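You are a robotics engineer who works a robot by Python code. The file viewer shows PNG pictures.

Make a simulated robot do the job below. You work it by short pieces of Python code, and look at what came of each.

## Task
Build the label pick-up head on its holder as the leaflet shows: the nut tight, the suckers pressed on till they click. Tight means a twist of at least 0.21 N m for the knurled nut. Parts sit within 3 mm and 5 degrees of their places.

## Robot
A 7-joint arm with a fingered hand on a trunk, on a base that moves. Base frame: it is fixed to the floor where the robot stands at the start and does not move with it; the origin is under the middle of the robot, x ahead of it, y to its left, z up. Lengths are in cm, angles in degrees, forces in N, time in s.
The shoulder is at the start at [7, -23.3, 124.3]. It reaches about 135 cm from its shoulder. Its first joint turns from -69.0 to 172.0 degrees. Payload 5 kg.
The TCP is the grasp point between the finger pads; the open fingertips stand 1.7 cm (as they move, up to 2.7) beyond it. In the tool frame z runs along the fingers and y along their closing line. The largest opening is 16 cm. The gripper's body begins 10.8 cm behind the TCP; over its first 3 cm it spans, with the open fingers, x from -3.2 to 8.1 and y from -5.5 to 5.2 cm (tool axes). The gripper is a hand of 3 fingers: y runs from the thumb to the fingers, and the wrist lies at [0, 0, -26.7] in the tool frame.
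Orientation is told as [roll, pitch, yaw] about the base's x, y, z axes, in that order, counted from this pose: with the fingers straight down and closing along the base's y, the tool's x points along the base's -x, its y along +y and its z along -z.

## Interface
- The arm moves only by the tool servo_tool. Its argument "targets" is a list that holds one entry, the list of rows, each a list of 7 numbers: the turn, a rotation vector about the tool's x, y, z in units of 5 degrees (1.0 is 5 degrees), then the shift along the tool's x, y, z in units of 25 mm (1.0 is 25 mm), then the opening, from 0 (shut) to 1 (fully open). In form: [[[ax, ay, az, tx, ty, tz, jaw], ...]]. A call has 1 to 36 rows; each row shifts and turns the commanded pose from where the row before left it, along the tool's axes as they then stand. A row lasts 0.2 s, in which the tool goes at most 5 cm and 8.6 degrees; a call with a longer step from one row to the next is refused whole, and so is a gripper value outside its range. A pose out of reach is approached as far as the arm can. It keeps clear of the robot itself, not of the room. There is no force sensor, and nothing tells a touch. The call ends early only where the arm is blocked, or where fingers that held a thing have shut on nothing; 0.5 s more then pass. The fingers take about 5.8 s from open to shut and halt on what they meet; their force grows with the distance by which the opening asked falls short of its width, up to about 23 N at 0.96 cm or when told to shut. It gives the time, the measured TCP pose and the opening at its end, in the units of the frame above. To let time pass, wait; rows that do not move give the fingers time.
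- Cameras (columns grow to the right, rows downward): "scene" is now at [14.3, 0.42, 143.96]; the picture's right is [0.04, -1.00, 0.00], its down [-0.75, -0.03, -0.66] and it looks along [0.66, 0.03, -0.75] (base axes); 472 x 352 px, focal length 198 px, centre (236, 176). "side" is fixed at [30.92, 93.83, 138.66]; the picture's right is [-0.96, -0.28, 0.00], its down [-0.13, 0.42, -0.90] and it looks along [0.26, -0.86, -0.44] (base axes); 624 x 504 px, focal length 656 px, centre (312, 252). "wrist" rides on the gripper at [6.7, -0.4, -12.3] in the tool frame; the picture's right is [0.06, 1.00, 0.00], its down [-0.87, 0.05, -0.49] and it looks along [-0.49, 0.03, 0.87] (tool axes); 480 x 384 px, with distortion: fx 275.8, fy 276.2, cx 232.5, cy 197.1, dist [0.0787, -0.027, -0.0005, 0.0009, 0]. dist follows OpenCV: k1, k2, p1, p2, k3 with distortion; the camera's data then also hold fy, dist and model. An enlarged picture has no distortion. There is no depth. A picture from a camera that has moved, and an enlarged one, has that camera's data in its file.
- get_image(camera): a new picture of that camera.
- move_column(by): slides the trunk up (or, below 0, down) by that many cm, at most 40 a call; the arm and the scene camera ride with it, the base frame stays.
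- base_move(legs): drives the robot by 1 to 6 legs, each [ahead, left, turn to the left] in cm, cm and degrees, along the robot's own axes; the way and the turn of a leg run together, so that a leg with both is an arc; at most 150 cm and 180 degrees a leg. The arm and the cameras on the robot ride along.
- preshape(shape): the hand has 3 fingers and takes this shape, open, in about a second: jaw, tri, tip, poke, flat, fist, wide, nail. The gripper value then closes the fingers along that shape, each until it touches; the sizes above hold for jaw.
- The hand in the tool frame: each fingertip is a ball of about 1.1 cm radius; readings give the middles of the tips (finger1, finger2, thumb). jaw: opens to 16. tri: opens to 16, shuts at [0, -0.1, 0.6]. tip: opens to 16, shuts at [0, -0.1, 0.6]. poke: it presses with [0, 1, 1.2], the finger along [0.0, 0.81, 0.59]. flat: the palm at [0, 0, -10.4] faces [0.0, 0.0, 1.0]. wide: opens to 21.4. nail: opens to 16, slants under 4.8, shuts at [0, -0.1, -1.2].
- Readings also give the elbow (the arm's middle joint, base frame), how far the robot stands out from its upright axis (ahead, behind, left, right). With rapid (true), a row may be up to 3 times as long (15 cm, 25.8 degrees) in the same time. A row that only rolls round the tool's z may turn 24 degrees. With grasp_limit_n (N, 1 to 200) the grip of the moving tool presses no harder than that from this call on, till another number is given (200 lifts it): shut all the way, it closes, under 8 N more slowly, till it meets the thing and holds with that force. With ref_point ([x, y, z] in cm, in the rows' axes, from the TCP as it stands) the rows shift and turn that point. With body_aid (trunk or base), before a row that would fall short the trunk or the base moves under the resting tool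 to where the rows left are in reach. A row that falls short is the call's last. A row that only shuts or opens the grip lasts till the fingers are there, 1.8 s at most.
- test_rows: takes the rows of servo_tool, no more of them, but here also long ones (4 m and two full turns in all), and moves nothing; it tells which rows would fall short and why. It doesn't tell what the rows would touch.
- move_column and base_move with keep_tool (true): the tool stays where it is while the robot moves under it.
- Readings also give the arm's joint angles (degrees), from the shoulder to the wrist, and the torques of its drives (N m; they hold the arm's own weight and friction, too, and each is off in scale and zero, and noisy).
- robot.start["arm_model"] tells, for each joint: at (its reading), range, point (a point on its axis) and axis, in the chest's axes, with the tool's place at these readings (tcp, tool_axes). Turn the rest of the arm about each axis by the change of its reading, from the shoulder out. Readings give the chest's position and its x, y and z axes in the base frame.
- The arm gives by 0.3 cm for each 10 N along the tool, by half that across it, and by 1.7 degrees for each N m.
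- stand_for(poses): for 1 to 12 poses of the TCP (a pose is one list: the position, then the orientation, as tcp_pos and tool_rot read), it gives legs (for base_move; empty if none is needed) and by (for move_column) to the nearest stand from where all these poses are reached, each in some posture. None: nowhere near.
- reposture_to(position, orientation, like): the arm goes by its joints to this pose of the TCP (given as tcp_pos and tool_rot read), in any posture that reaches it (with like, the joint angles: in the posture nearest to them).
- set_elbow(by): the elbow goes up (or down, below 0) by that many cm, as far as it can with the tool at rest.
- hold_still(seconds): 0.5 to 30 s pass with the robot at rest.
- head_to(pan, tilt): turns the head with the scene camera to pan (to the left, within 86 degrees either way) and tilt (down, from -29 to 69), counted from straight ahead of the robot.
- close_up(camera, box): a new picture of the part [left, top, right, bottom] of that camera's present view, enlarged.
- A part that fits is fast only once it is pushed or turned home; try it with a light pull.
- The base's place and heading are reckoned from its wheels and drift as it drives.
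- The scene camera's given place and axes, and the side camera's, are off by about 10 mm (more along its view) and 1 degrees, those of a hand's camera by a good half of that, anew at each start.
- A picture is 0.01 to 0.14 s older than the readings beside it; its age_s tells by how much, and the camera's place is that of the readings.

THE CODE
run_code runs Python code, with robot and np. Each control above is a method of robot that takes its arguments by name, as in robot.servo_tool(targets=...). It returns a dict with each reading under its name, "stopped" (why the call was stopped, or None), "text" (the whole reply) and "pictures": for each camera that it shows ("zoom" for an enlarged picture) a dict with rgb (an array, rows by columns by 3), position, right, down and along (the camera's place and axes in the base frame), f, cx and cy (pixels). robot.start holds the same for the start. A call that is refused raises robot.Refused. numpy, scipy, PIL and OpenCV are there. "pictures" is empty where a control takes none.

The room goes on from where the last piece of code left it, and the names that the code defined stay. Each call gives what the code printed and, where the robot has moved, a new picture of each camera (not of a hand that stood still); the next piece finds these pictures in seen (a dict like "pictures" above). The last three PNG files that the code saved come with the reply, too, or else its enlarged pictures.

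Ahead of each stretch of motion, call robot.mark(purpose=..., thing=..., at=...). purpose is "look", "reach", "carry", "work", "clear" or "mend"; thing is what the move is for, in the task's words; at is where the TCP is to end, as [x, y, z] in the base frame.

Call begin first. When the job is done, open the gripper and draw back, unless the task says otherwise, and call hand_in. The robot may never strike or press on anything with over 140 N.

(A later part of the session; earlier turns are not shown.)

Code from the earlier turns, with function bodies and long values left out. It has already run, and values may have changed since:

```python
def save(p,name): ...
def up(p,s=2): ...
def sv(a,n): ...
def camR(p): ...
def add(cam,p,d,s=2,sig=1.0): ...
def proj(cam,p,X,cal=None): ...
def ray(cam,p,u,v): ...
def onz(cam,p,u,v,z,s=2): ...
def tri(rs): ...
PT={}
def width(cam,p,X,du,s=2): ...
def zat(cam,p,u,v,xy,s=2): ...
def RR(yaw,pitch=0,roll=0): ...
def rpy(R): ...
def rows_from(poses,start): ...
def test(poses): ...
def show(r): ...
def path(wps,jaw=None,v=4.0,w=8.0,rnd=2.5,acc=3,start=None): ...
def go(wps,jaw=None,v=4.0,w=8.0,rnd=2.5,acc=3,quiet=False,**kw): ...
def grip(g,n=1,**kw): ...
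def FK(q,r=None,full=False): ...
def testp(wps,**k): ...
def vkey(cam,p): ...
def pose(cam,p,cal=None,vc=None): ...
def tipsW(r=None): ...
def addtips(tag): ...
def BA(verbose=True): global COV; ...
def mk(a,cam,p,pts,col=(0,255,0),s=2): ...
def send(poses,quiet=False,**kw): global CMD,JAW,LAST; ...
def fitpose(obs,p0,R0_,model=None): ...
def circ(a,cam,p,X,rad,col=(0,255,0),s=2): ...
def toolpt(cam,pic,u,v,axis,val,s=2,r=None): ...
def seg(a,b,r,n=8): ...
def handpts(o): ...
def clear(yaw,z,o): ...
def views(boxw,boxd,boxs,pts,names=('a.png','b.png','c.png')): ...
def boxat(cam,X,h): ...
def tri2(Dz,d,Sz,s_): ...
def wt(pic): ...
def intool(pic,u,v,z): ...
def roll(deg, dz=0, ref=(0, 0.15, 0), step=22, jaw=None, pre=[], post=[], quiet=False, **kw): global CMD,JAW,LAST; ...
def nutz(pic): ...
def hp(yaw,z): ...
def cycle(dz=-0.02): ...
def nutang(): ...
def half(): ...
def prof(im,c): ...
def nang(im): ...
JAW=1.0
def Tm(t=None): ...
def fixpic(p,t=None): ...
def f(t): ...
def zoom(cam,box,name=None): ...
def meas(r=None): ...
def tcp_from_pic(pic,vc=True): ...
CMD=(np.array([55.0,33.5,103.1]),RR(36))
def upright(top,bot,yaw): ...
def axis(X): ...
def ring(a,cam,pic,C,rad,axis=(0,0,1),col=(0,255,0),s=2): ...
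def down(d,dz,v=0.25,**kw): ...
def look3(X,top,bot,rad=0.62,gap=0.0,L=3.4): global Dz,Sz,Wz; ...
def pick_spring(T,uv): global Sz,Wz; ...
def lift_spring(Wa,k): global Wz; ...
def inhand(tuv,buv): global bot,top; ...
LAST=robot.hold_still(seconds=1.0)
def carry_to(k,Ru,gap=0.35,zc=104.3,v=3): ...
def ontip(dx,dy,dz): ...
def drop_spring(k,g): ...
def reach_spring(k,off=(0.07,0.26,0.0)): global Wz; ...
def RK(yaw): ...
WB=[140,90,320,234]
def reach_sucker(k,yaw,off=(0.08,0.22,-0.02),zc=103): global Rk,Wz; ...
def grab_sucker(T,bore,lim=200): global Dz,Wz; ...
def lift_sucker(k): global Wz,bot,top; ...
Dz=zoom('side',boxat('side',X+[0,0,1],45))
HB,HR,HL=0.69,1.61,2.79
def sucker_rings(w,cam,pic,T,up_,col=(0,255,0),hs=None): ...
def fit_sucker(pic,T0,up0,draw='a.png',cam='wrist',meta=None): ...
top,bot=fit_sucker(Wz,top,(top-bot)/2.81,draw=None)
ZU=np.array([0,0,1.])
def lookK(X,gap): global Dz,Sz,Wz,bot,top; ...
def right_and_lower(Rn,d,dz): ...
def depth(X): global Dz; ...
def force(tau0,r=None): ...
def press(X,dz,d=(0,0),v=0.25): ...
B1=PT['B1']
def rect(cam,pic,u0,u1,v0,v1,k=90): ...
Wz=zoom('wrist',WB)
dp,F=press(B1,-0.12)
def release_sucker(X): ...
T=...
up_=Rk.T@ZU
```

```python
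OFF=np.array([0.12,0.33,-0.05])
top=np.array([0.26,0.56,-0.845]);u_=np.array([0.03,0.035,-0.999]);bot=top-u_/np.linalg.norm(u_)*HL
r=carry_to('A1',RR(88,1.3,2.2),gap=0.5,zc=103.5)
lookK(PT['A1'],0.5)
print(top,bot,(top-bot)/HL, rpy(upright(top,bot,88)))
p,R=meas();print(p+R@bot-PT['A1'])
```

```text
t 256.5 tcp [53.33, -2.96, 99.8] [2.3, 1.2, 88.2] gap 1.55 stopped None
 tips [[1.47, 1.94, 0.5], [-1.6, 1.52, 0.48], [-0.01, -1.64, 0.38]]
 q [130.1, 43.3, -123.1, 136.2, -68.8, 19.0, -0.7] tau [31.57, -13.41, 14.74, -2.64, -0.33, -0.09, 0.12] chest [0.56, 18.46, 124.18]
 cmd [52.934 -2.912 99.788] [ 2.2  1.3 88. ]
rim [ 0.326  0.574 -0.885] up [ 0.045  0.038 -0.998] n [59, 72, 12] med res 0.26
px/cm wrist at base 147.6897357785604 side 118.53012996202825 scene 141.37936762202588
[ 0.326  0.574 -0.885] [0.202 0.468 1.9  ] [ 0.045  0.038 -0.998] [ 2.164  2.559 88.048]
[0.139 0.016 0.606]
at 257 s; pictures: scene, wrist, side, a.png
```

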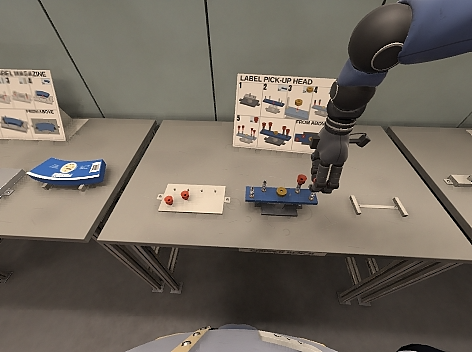

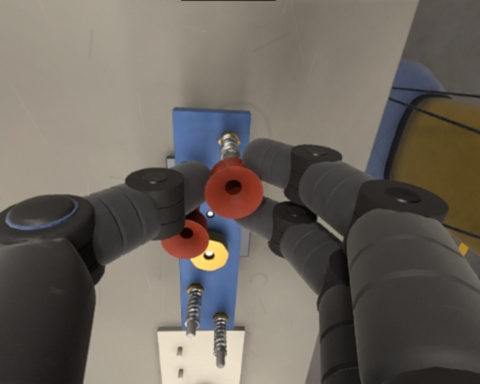

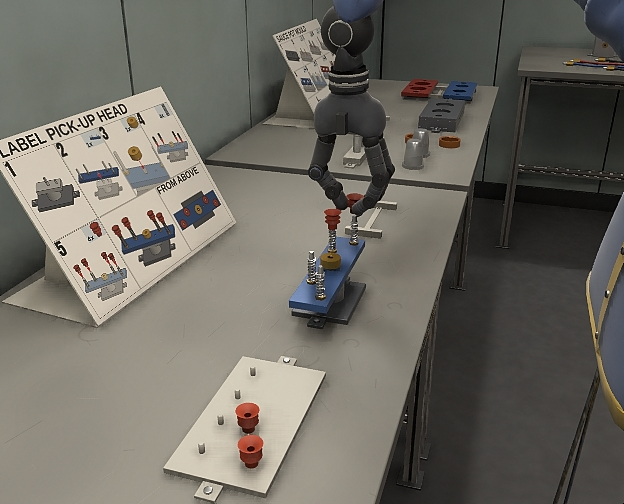

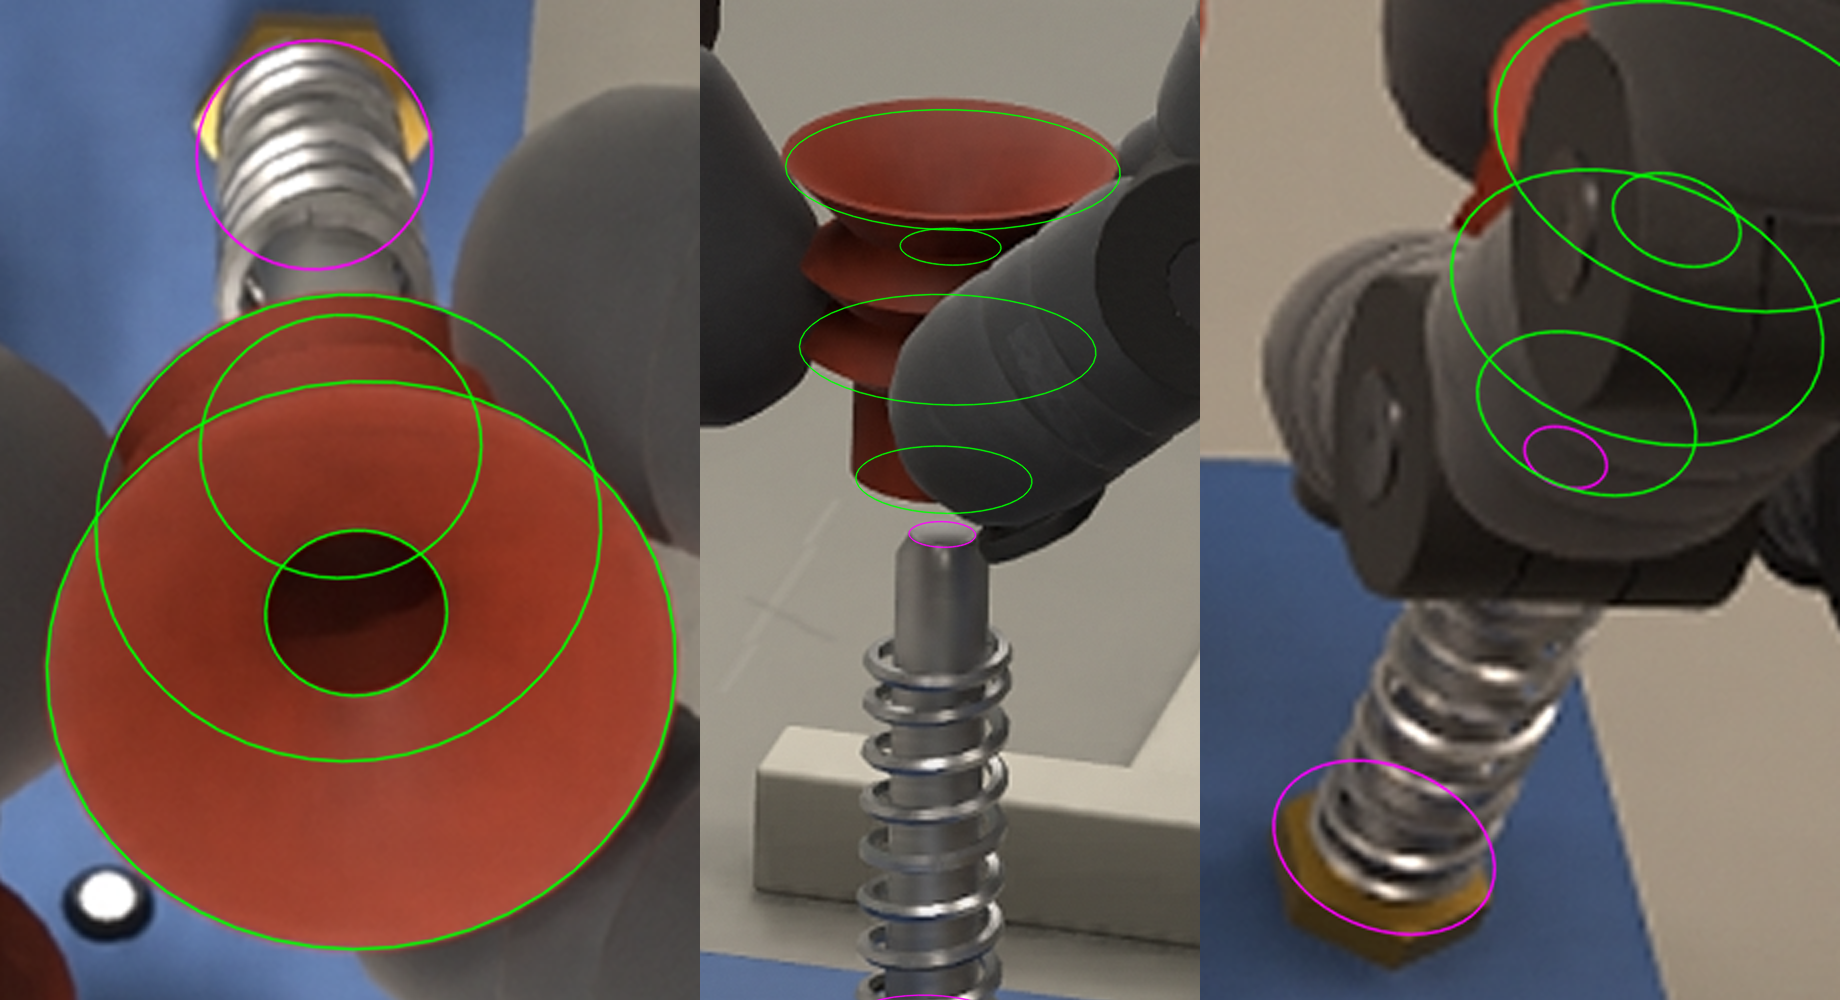

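```python
X=PT['A1']
TAU0=np.array(LAST['joint torques'])
ontip(-0.03,-0.08,-0.75)
print(depth(X),force(TAU0))
lookK(X,-0.15)
```

```text
t 257.8 tcp [53.18, -3.3, 98.96] [2.3, 1.2, 88.2] gap 1.56 stopped None
 tips [[1.47, 1.94, 0.5], [-1.6, 1.52, 0.48], [0.01, -1.68, 0.43]]
 q [129.4, 43.6, -123.4, 136.3, -68.7, 18.1, -0.8] tau [33.2, -13.75, 15.02, -1.37, -0.4, -0.06, 0.2] chest [0.57, 18.47, 124.18]
 cmd [52.904 -2.992 99.038] [ 2.2  1.3 88. ]
0.1003730058034917 [ 0.838  0.196 -2.605]
rim [ 0.323  0.569 -0.894] up [ 0.04   0.037 -0.999] n [59, 72, 11] med res 0.38
px/cm wrist at base 152.10556576497063 side 118.53012996202825 scene 141.40981274611588
at 258 s; pictures: scene, wrist, side, a.png
```

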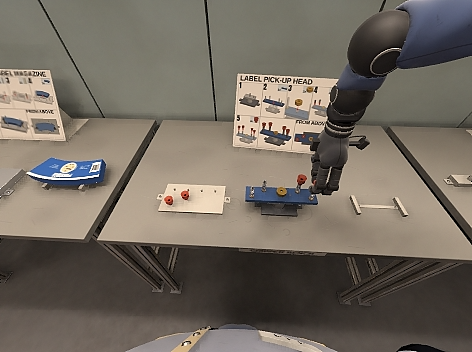

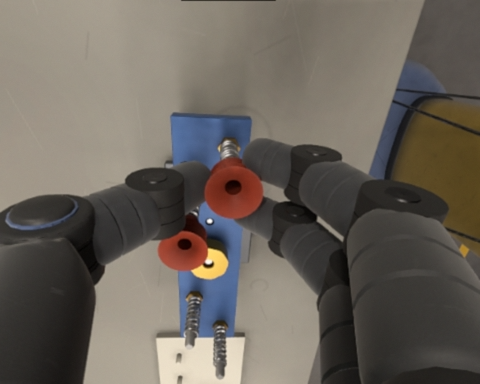

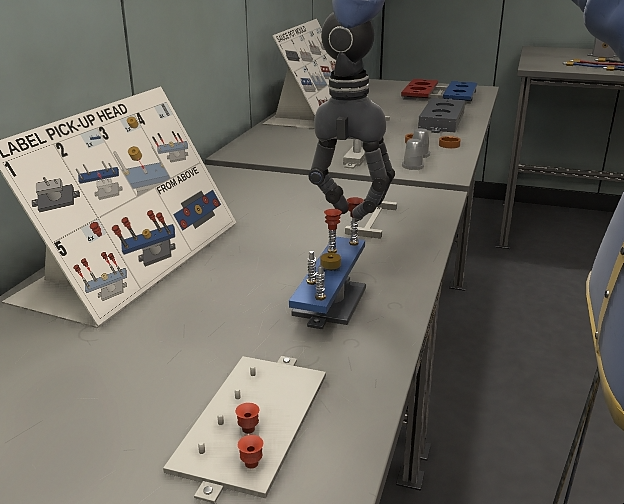

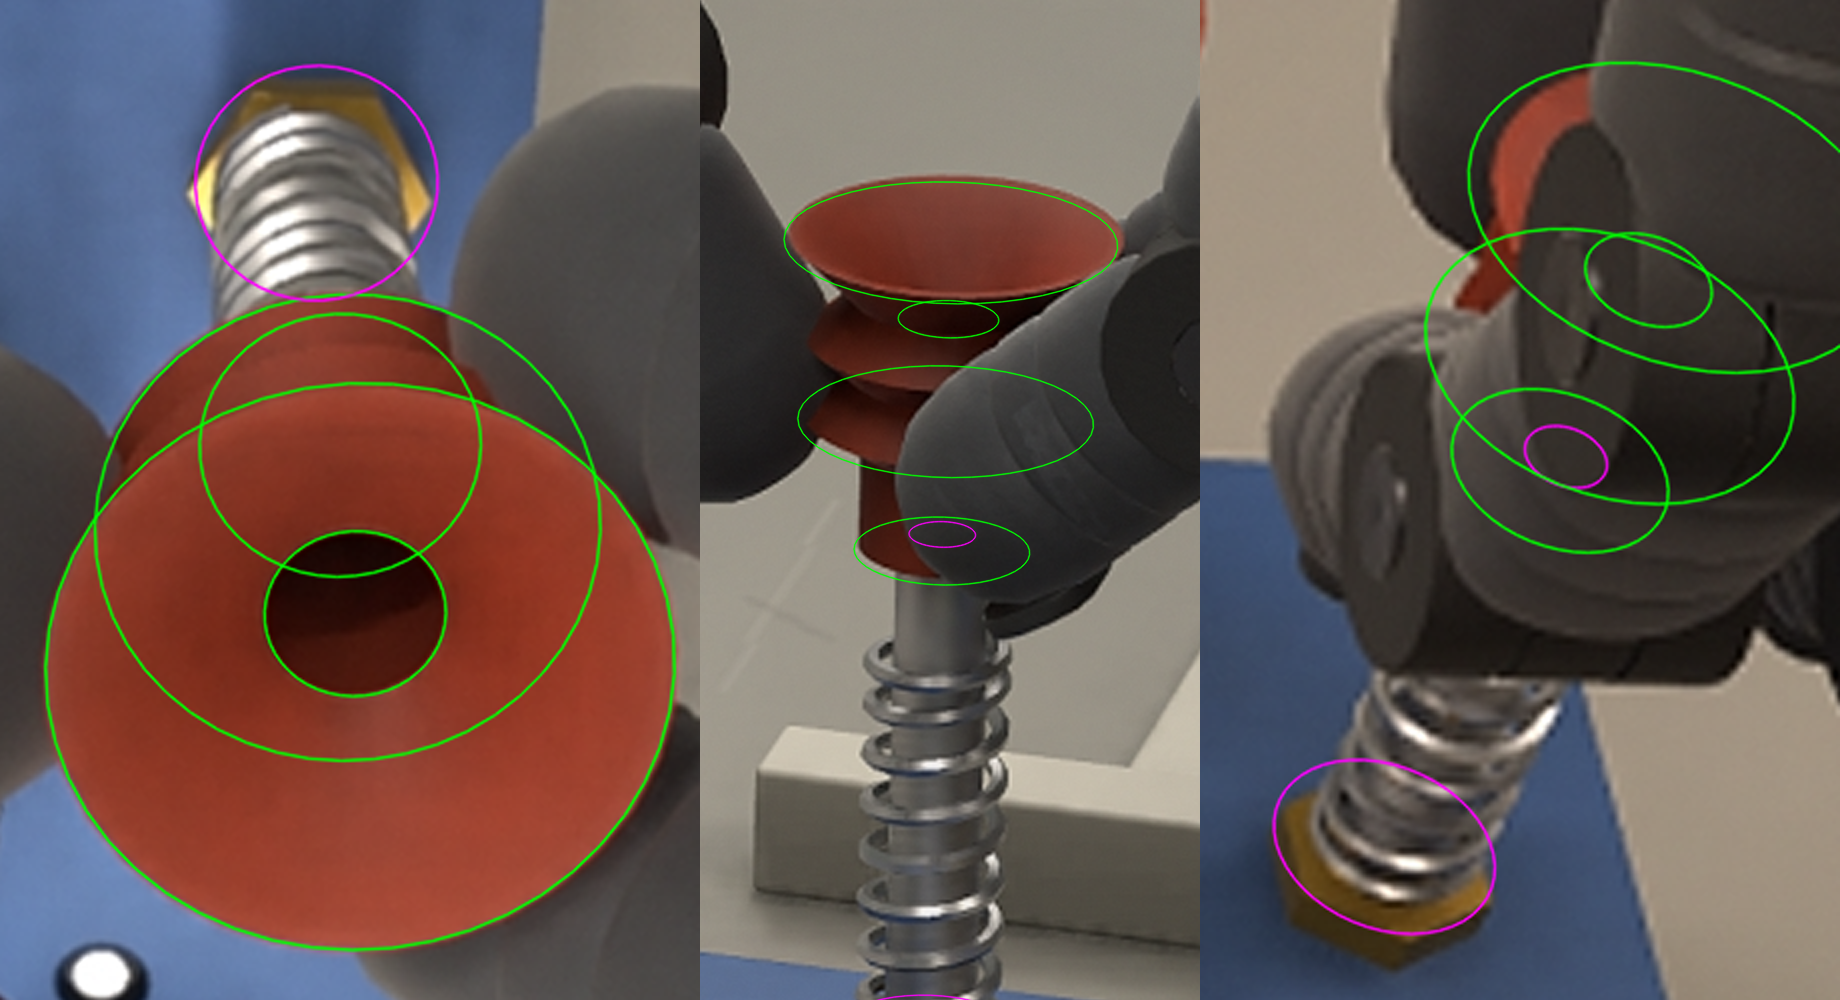

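```python
robot.mark(purpose='work',thing='sucker',at=list(CMD[0]+[0,0,-1.1]))
press(X,0.45,d=(0.01,0.07))
lookK(X,-0.55)
```

```text
cmd z 98.59 tcp [53.25, -3.13, 98.64] gap 1.52 depth 0.57 F [-0.1  1.1 -2.6]
rim [ 0.327  0.556 -0.887] up [ 0.046  0.03  -0.998] n [59, 72, 11] med res 0.36
px/cm wrist at base 154.79751425938824 side 118.53012996202825 scene 141.37793020481612
at 259 s; pictures: scene, wrist, side, a.png
```

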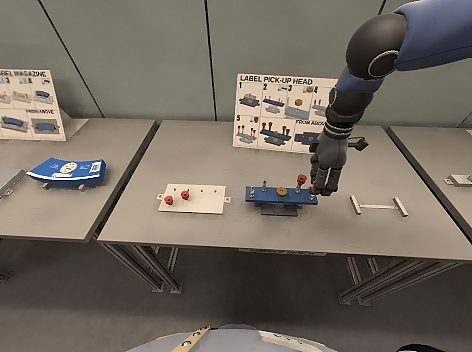

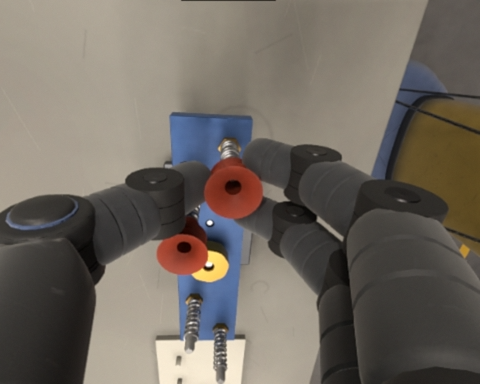

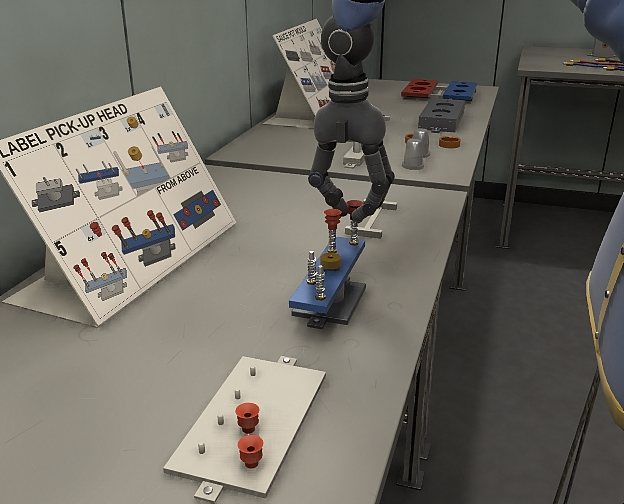

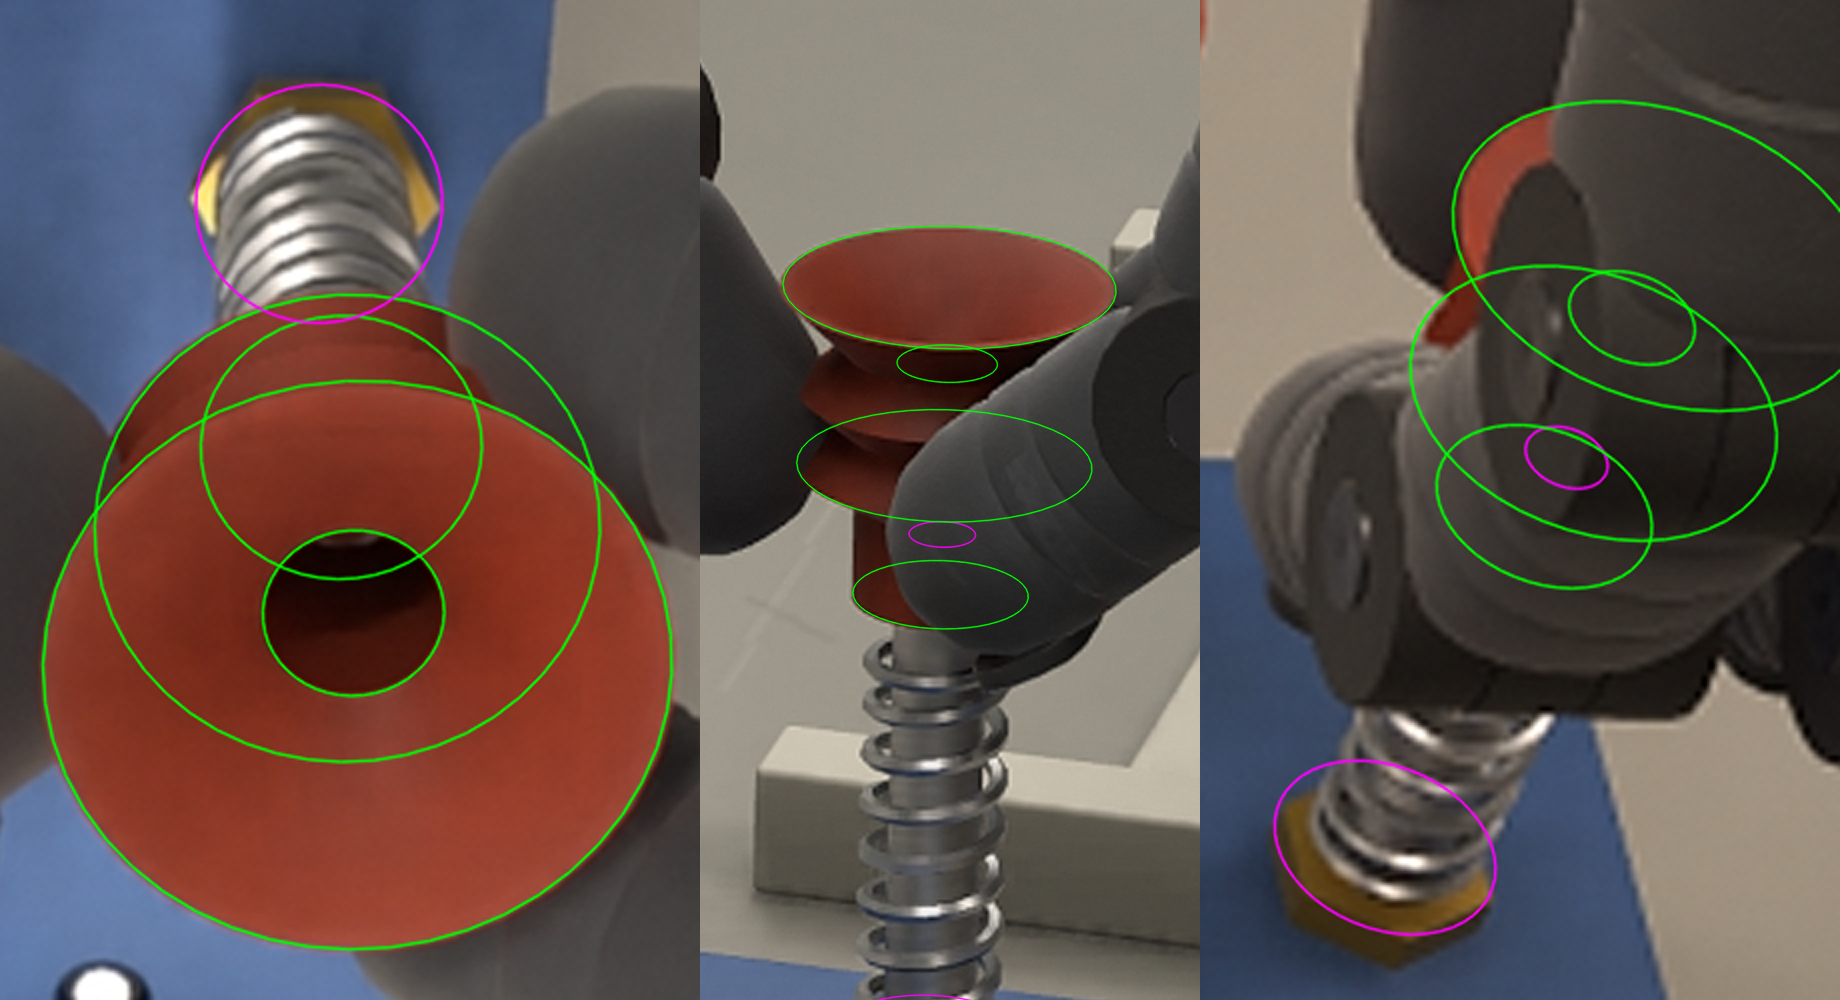

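```python
TAU0=np.array(LAST['joint torques'])
dp,F=press(X,0.95,v=0.2)
sv(up(Dz),'a.png')
```

```text
cmd z 97.64 tcp [53.19, -3.16, 98.11] gap 1.64 depth 0.897 F [-0.7 -2.6 16.2]
at 260 s; pictures: scene, wrist, side, a.png
```

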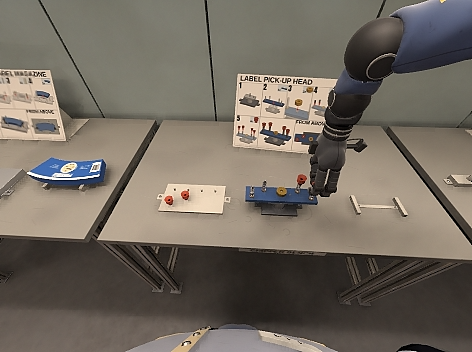

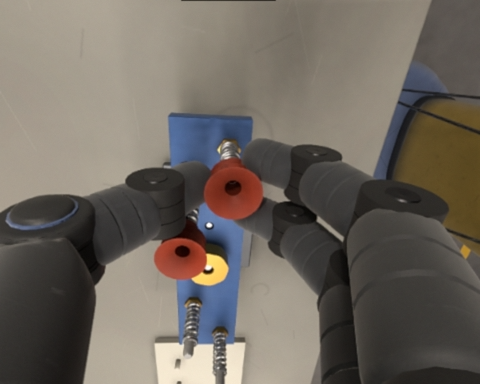

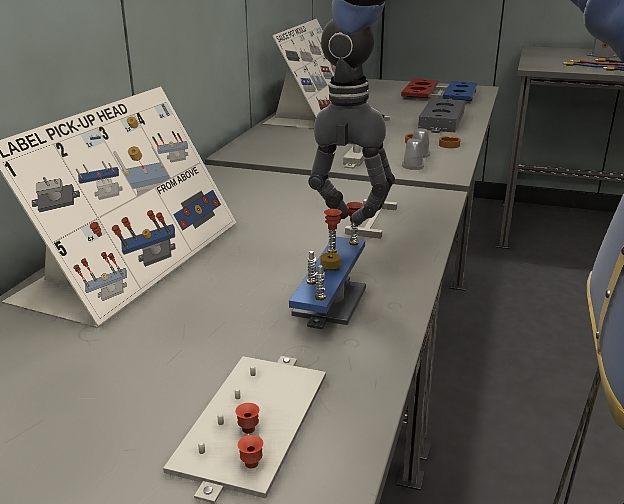

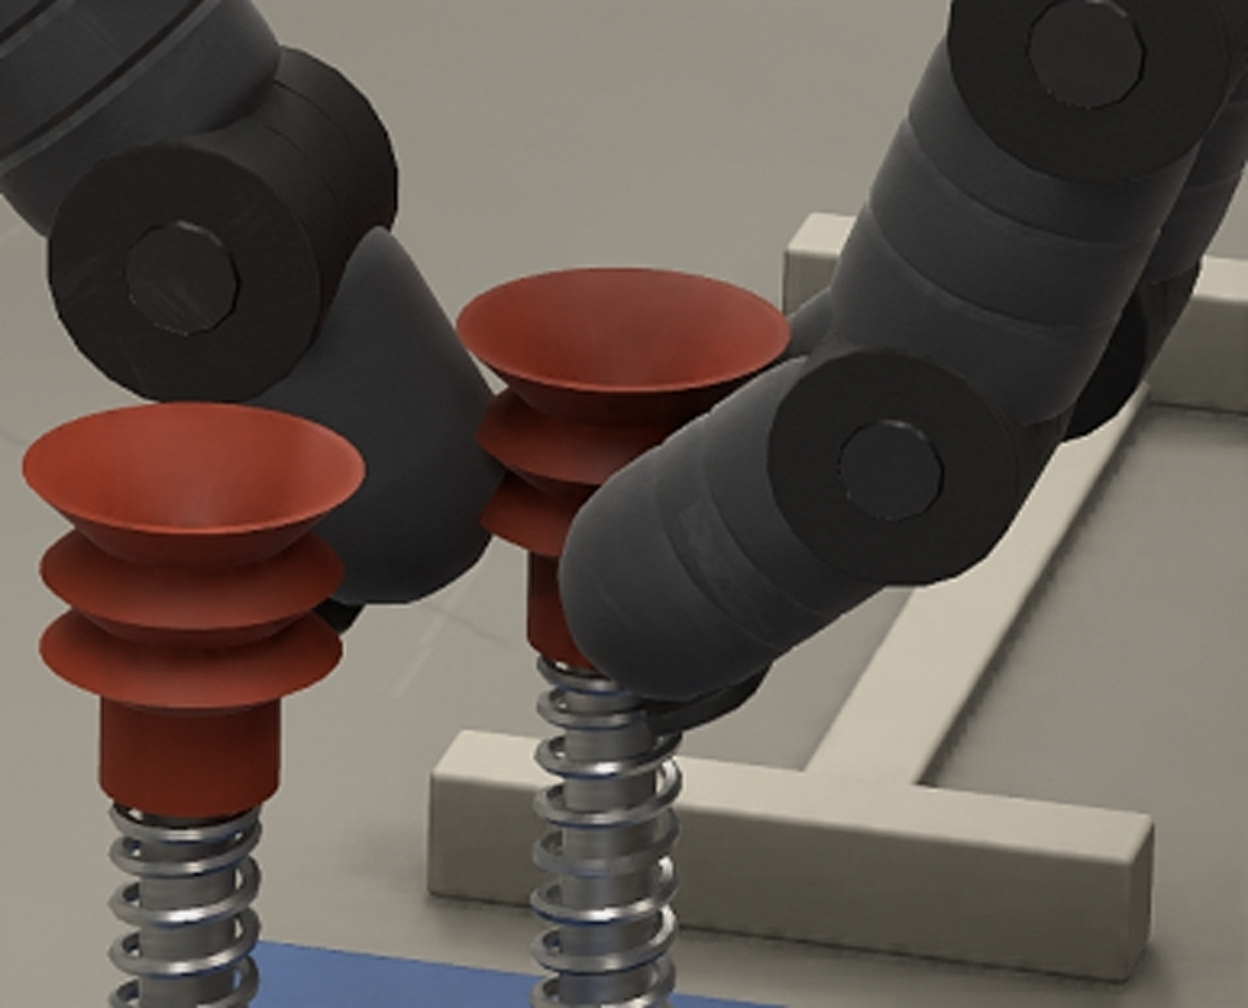

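```python
dp,F=press(X,-0.87,v=0.3)
```

```text
cmd z 98.51 tcp [53.07, -3.12, 98.58] gap 1.56 depth 0.567 F [ 0.9 -1.   1. ]
at 261 s; pictures: scene, wrist, side, 469_zoom.png
```

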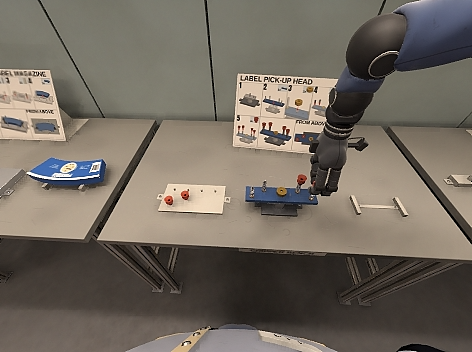

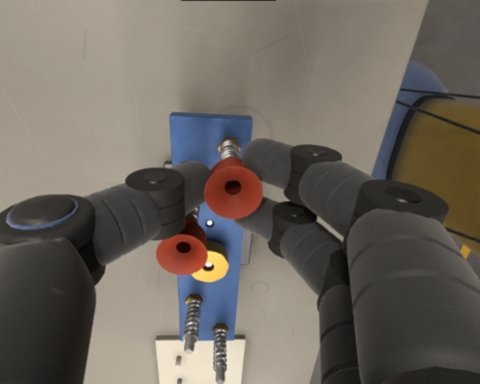

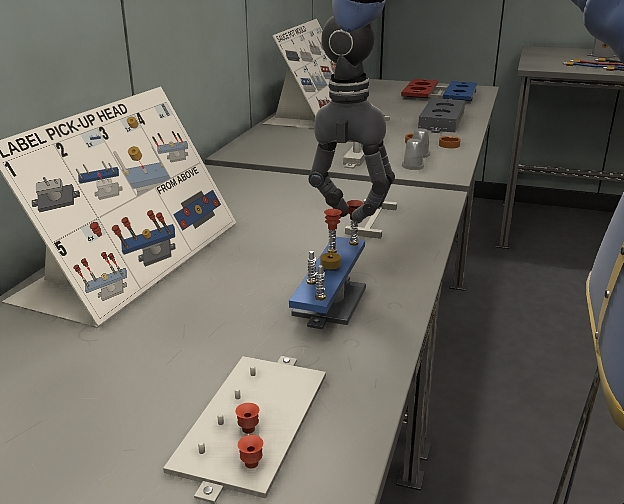

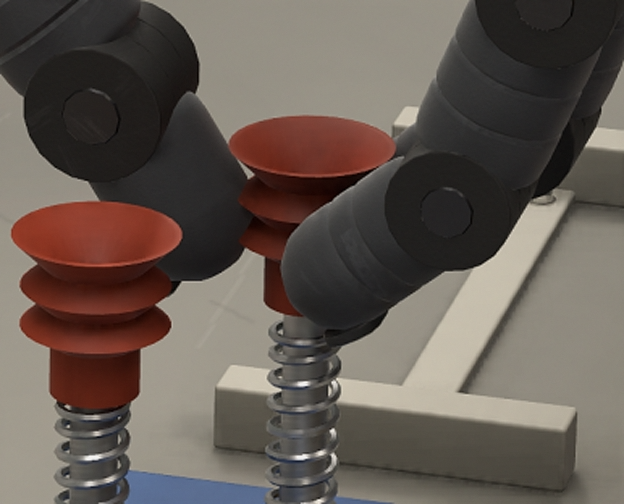

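```python
robot.mark(purpose='work',thing='sucker',at=list(CMD[0]+[0,0,-1.0]))
p,R=CMD
send([(p+[0,0,h],R,JAW) for h in (0.25,0.7,1.2,1.6,1.8,1.7,1.4,1.1,0.9,0.8)])
print(depth(X))
lookK(X,0.25)
p,R=meas();print(p+R@bot-X)
```

```text
t 263.7 tcp [53.16, -3.12, 99.19] [2.3, 1.4, 88.1] gap 1.56 stopped None
 tips [[1.47, 1.94, 0.5], [-1.6, 1.52, 0.48], [-0.07, -1.54, 0.45]]
 q [129.5, 43.5, -123.0, 136.4, -68.9, 18.4, -0.6] tau [32.54, -13.34, 14.89, -1.45, -0.32, -0.14, 0.12] chest [0.51, 18.54, 124.29]
 cmd [52.914 -2.922 99.308] [ 2.2  1.3 88. ]
-0.06305105367864514
rim [ 0.337  0.55  -0.93 ] up [ 0.04   0.033 -0.999] n [59, 72, 11] med res 0.43
px/cm wrist at base 149.63947983121662 side 118.53012996202825 scene 141.4272719835365
[-0.021 -0.173  0.04 ]
at 264 s; pictures: scene, wrist, side, a.png
```

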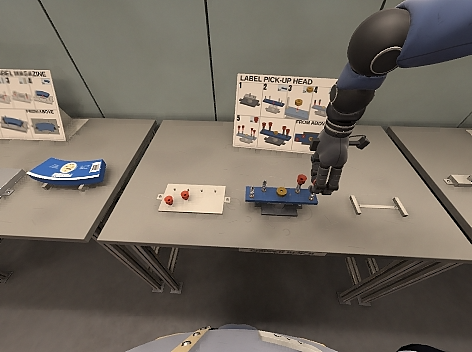

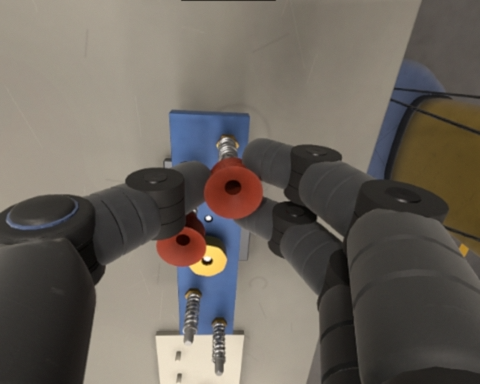

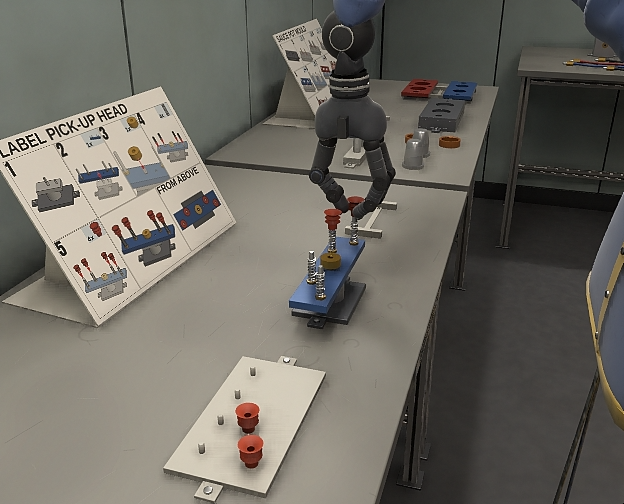

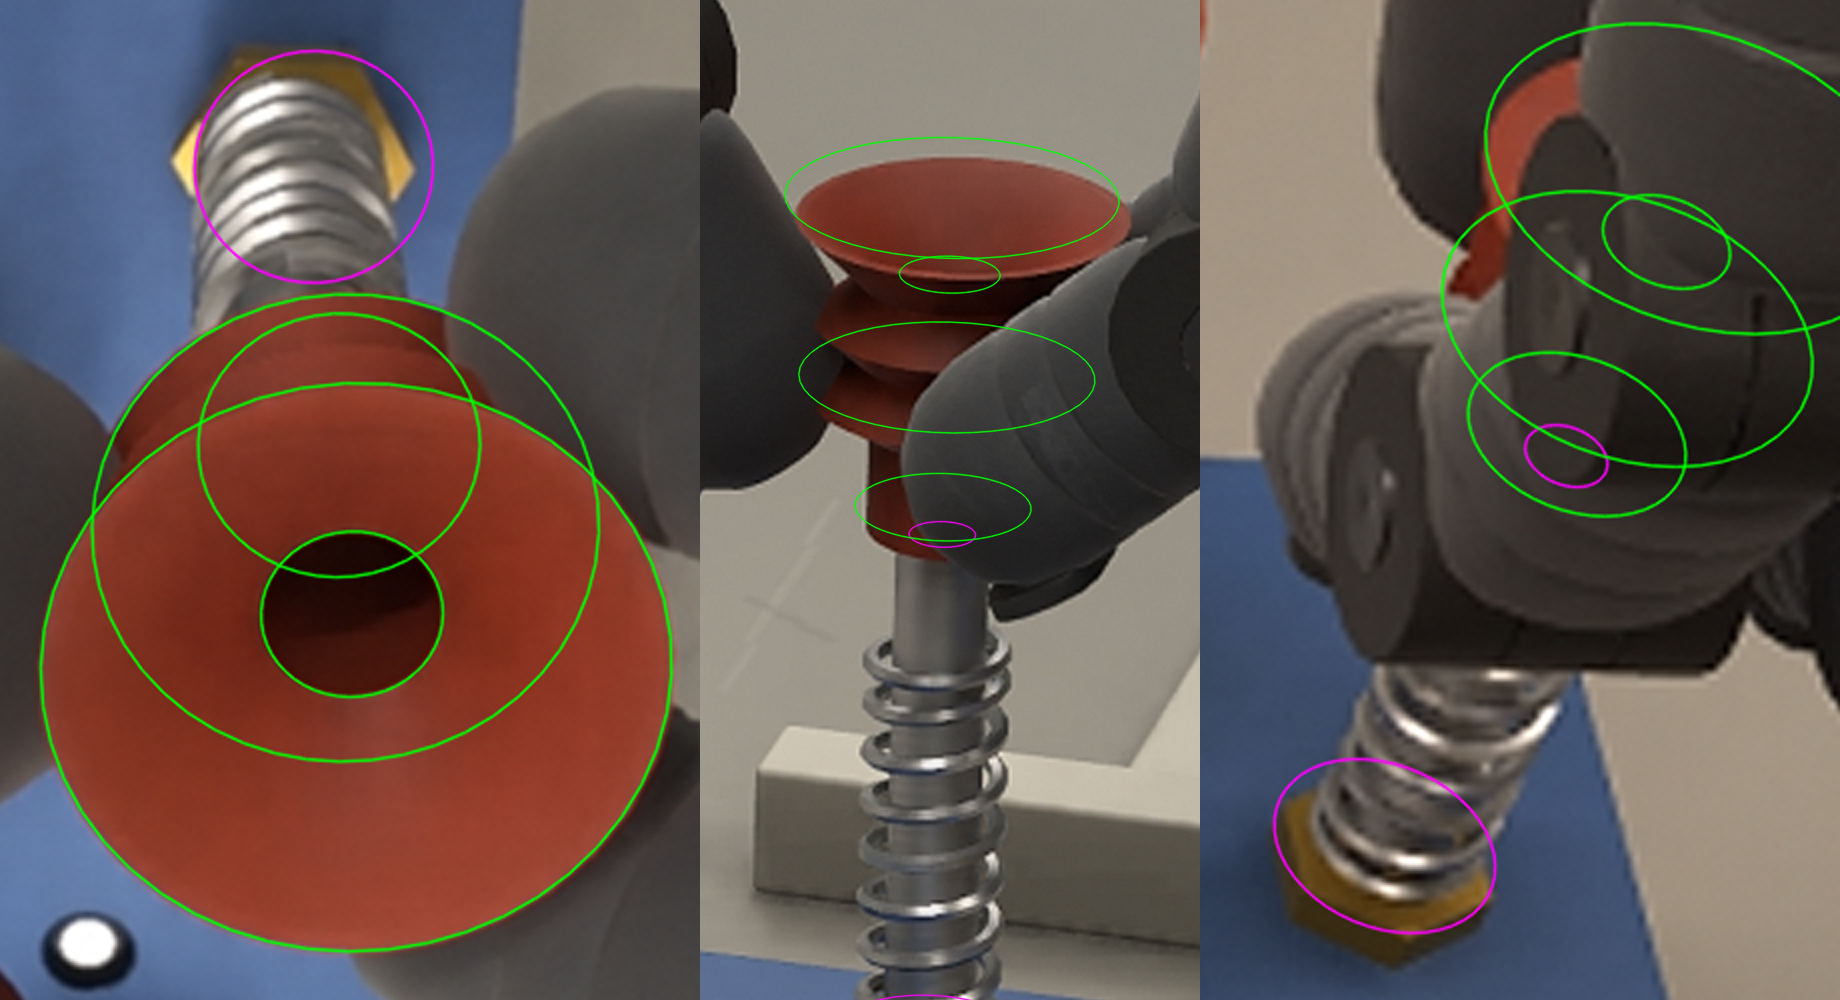

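```python
ontip(0.06,0.0,-0.72)
TAU0=np.array(LAST['joint torques']);print(depth(X))
dp,F=press(X,0.5,v=0.2)
dp,F=press(X,0.3,v=0.2)
lookK(X,-0.894)
```

```text
t 265.1 tcp [53.25, -3.15, 98.55] [2.3, 1.4, 88.1] gap 1.56 stopped None
 tips [[1.47, 1.94, 0.5], [-1.6, 1.52, 0.48], [-0.07, -1.54, 0.45]]
 q [129.3, 43.2, -124.0, 136.2, -68.1, 17.6, -0.7] tau [32.91, -13.37, 14.79, -2.19, -0.55, -0.44, 0.1] chest [0.5, 18.56, 124.31]
 cmd [52.974 -2.922 98.588] [ 2.2  1.3 88. ]
0.5437442891123955
cmd z 98.09 tcp [53.19, -3.09, 98.3] gap 1.59 depth 0.895 F [0.3 0.2 5.9]
cmd z 97.79 tcp [53.19, -3.08, 98.26] gap 1.63 depth 0.896 F [ 0.8 -3.5 11.4]
rim [ 0.337  0.548 -0.979] up [ 0.042  0.029 -0.999] n [59, 72, 11] med res 0.27
px/cm wrist at base 158.01359031455297 side 118.53012996202825 scene 141.18047797229
at 267 s; pictures: scene, wrist, side, a.png
```

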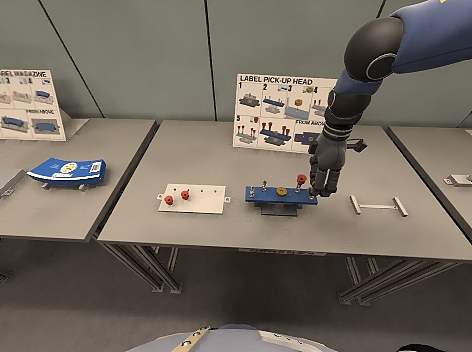

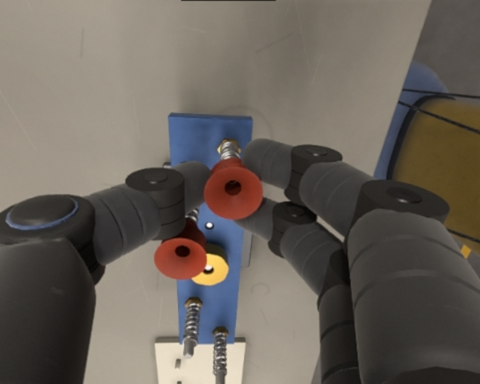

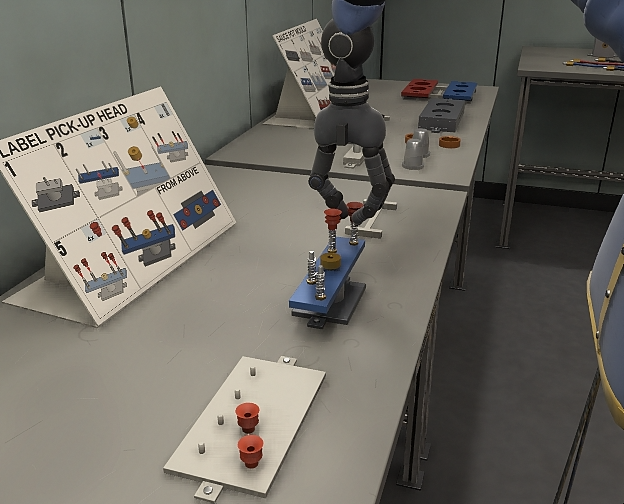

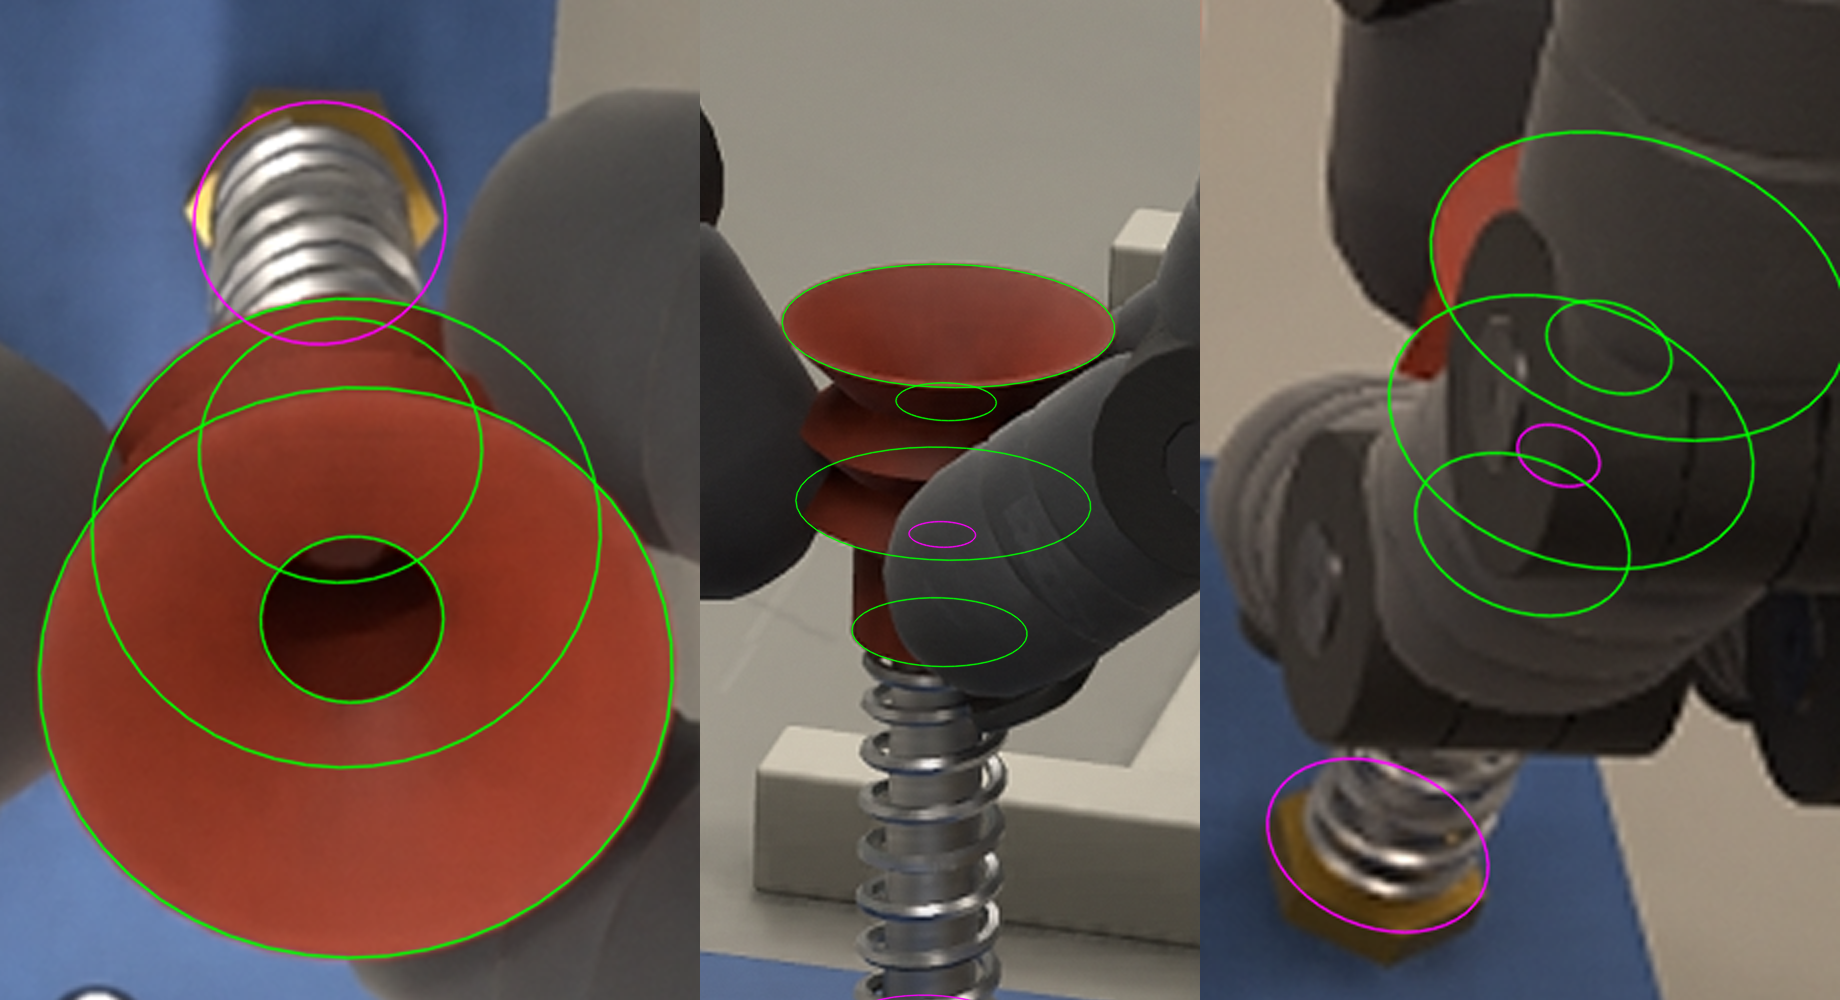

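```python
dp,F=press(X,0.35,v=0.2)
dp,F=press(X,-0.78,v=0.25)
Wz=zoom('wrist',WB);top,bot=fit_sucker(Wz,top,(top-bot)/HL,draw=None)
print(LAST['joint torques'],TAU0)
```

```text
cmd z 97.44 tcp [53.26, -3.17, 98.13] gap 1.66 depth 0.896 F [-1.2  1.1 19.7]
cmd z 98.22 tcp [53.2, -3.1, 98.17] gap 1.61 depth 0.894 F [ 2.4  2.6 -0.3]
rim [ 0.335  0.583 -0.945] up [ 0.042  0.037 -0.998] n [59, 72, 12] med res 0.3
[32.59, -12.95, 13.48, -0.63, -1.49, 0.12, 0.15] [ 32.91 -13.37  14.79  -2.19  -0.55  -0.44   0.1 ]
at 269 s; pictures: scene, wrist, side, 497_zoom.png, 500_zoom.png, 501_zoom.png
```

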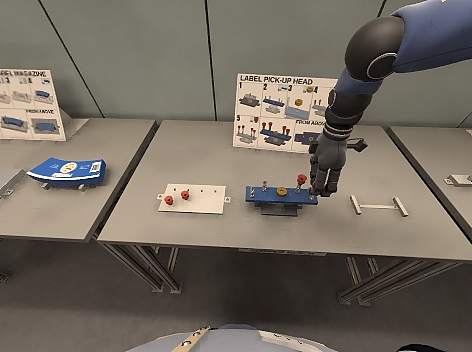

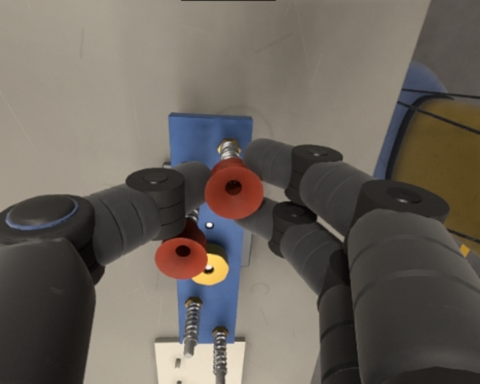

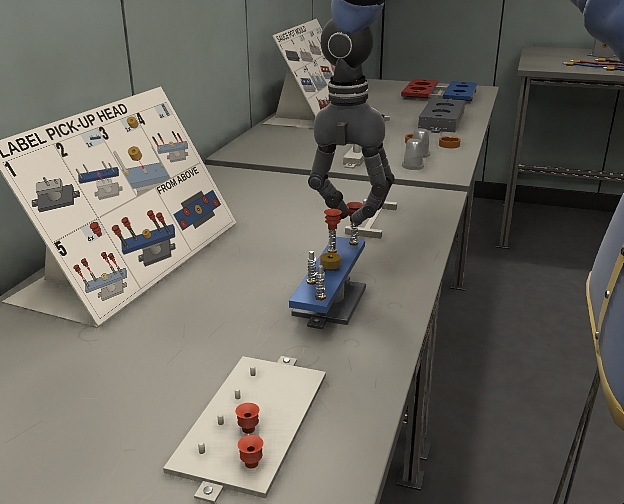

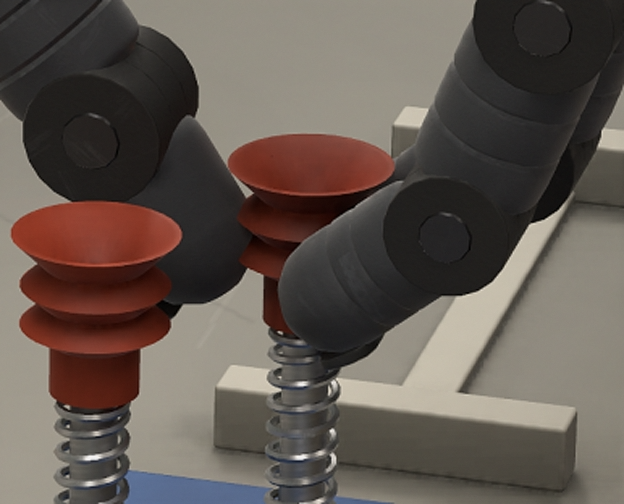

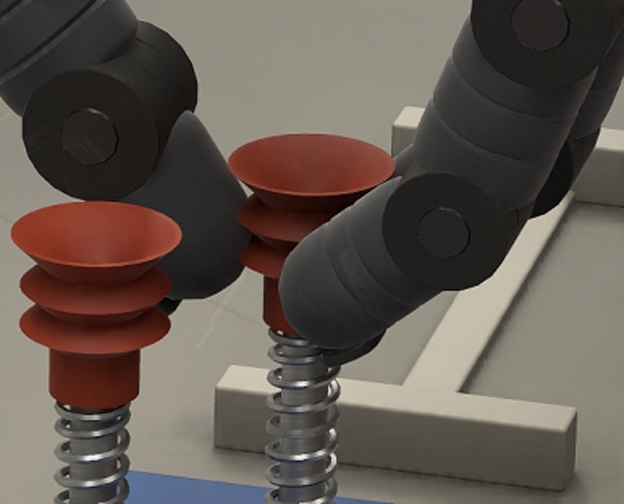

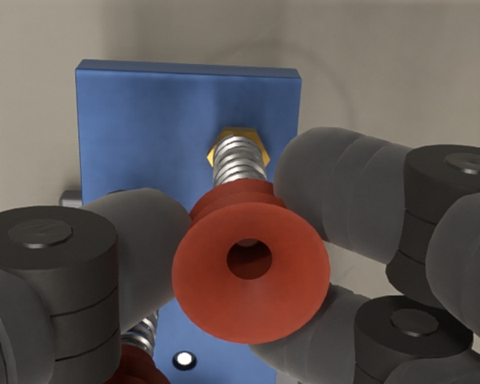

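```python
dp,F=press(X,-0.13,v=0.15)
Wz=zoom('wrist',WB);top,bot=fit_sucker(Wz,top,(top-bot)/HL,draw=None)
print(LAST['joint torques'],TAU0)
```

```text
cmd z 98.35 tcp [53.19, -3.1, 98.18] gap 1.62 depth 0.894 F [1.4 0.9 0.3]
rim [ 0.339  0.576 -0.938] up [ 0.045  0.035 -0.998] n [59, 72, 12] med res 0.28
[32.2, -13.68, 14.32, -1.56, -0.92, -0.04, 0.17] [ 32.91 -13.37  14.79  -2.19  -0.55  -0.44   0.1 ]
at 269 s; pictures: scene, wrist, side, 505_zoom.png, 506_zoom.png
```

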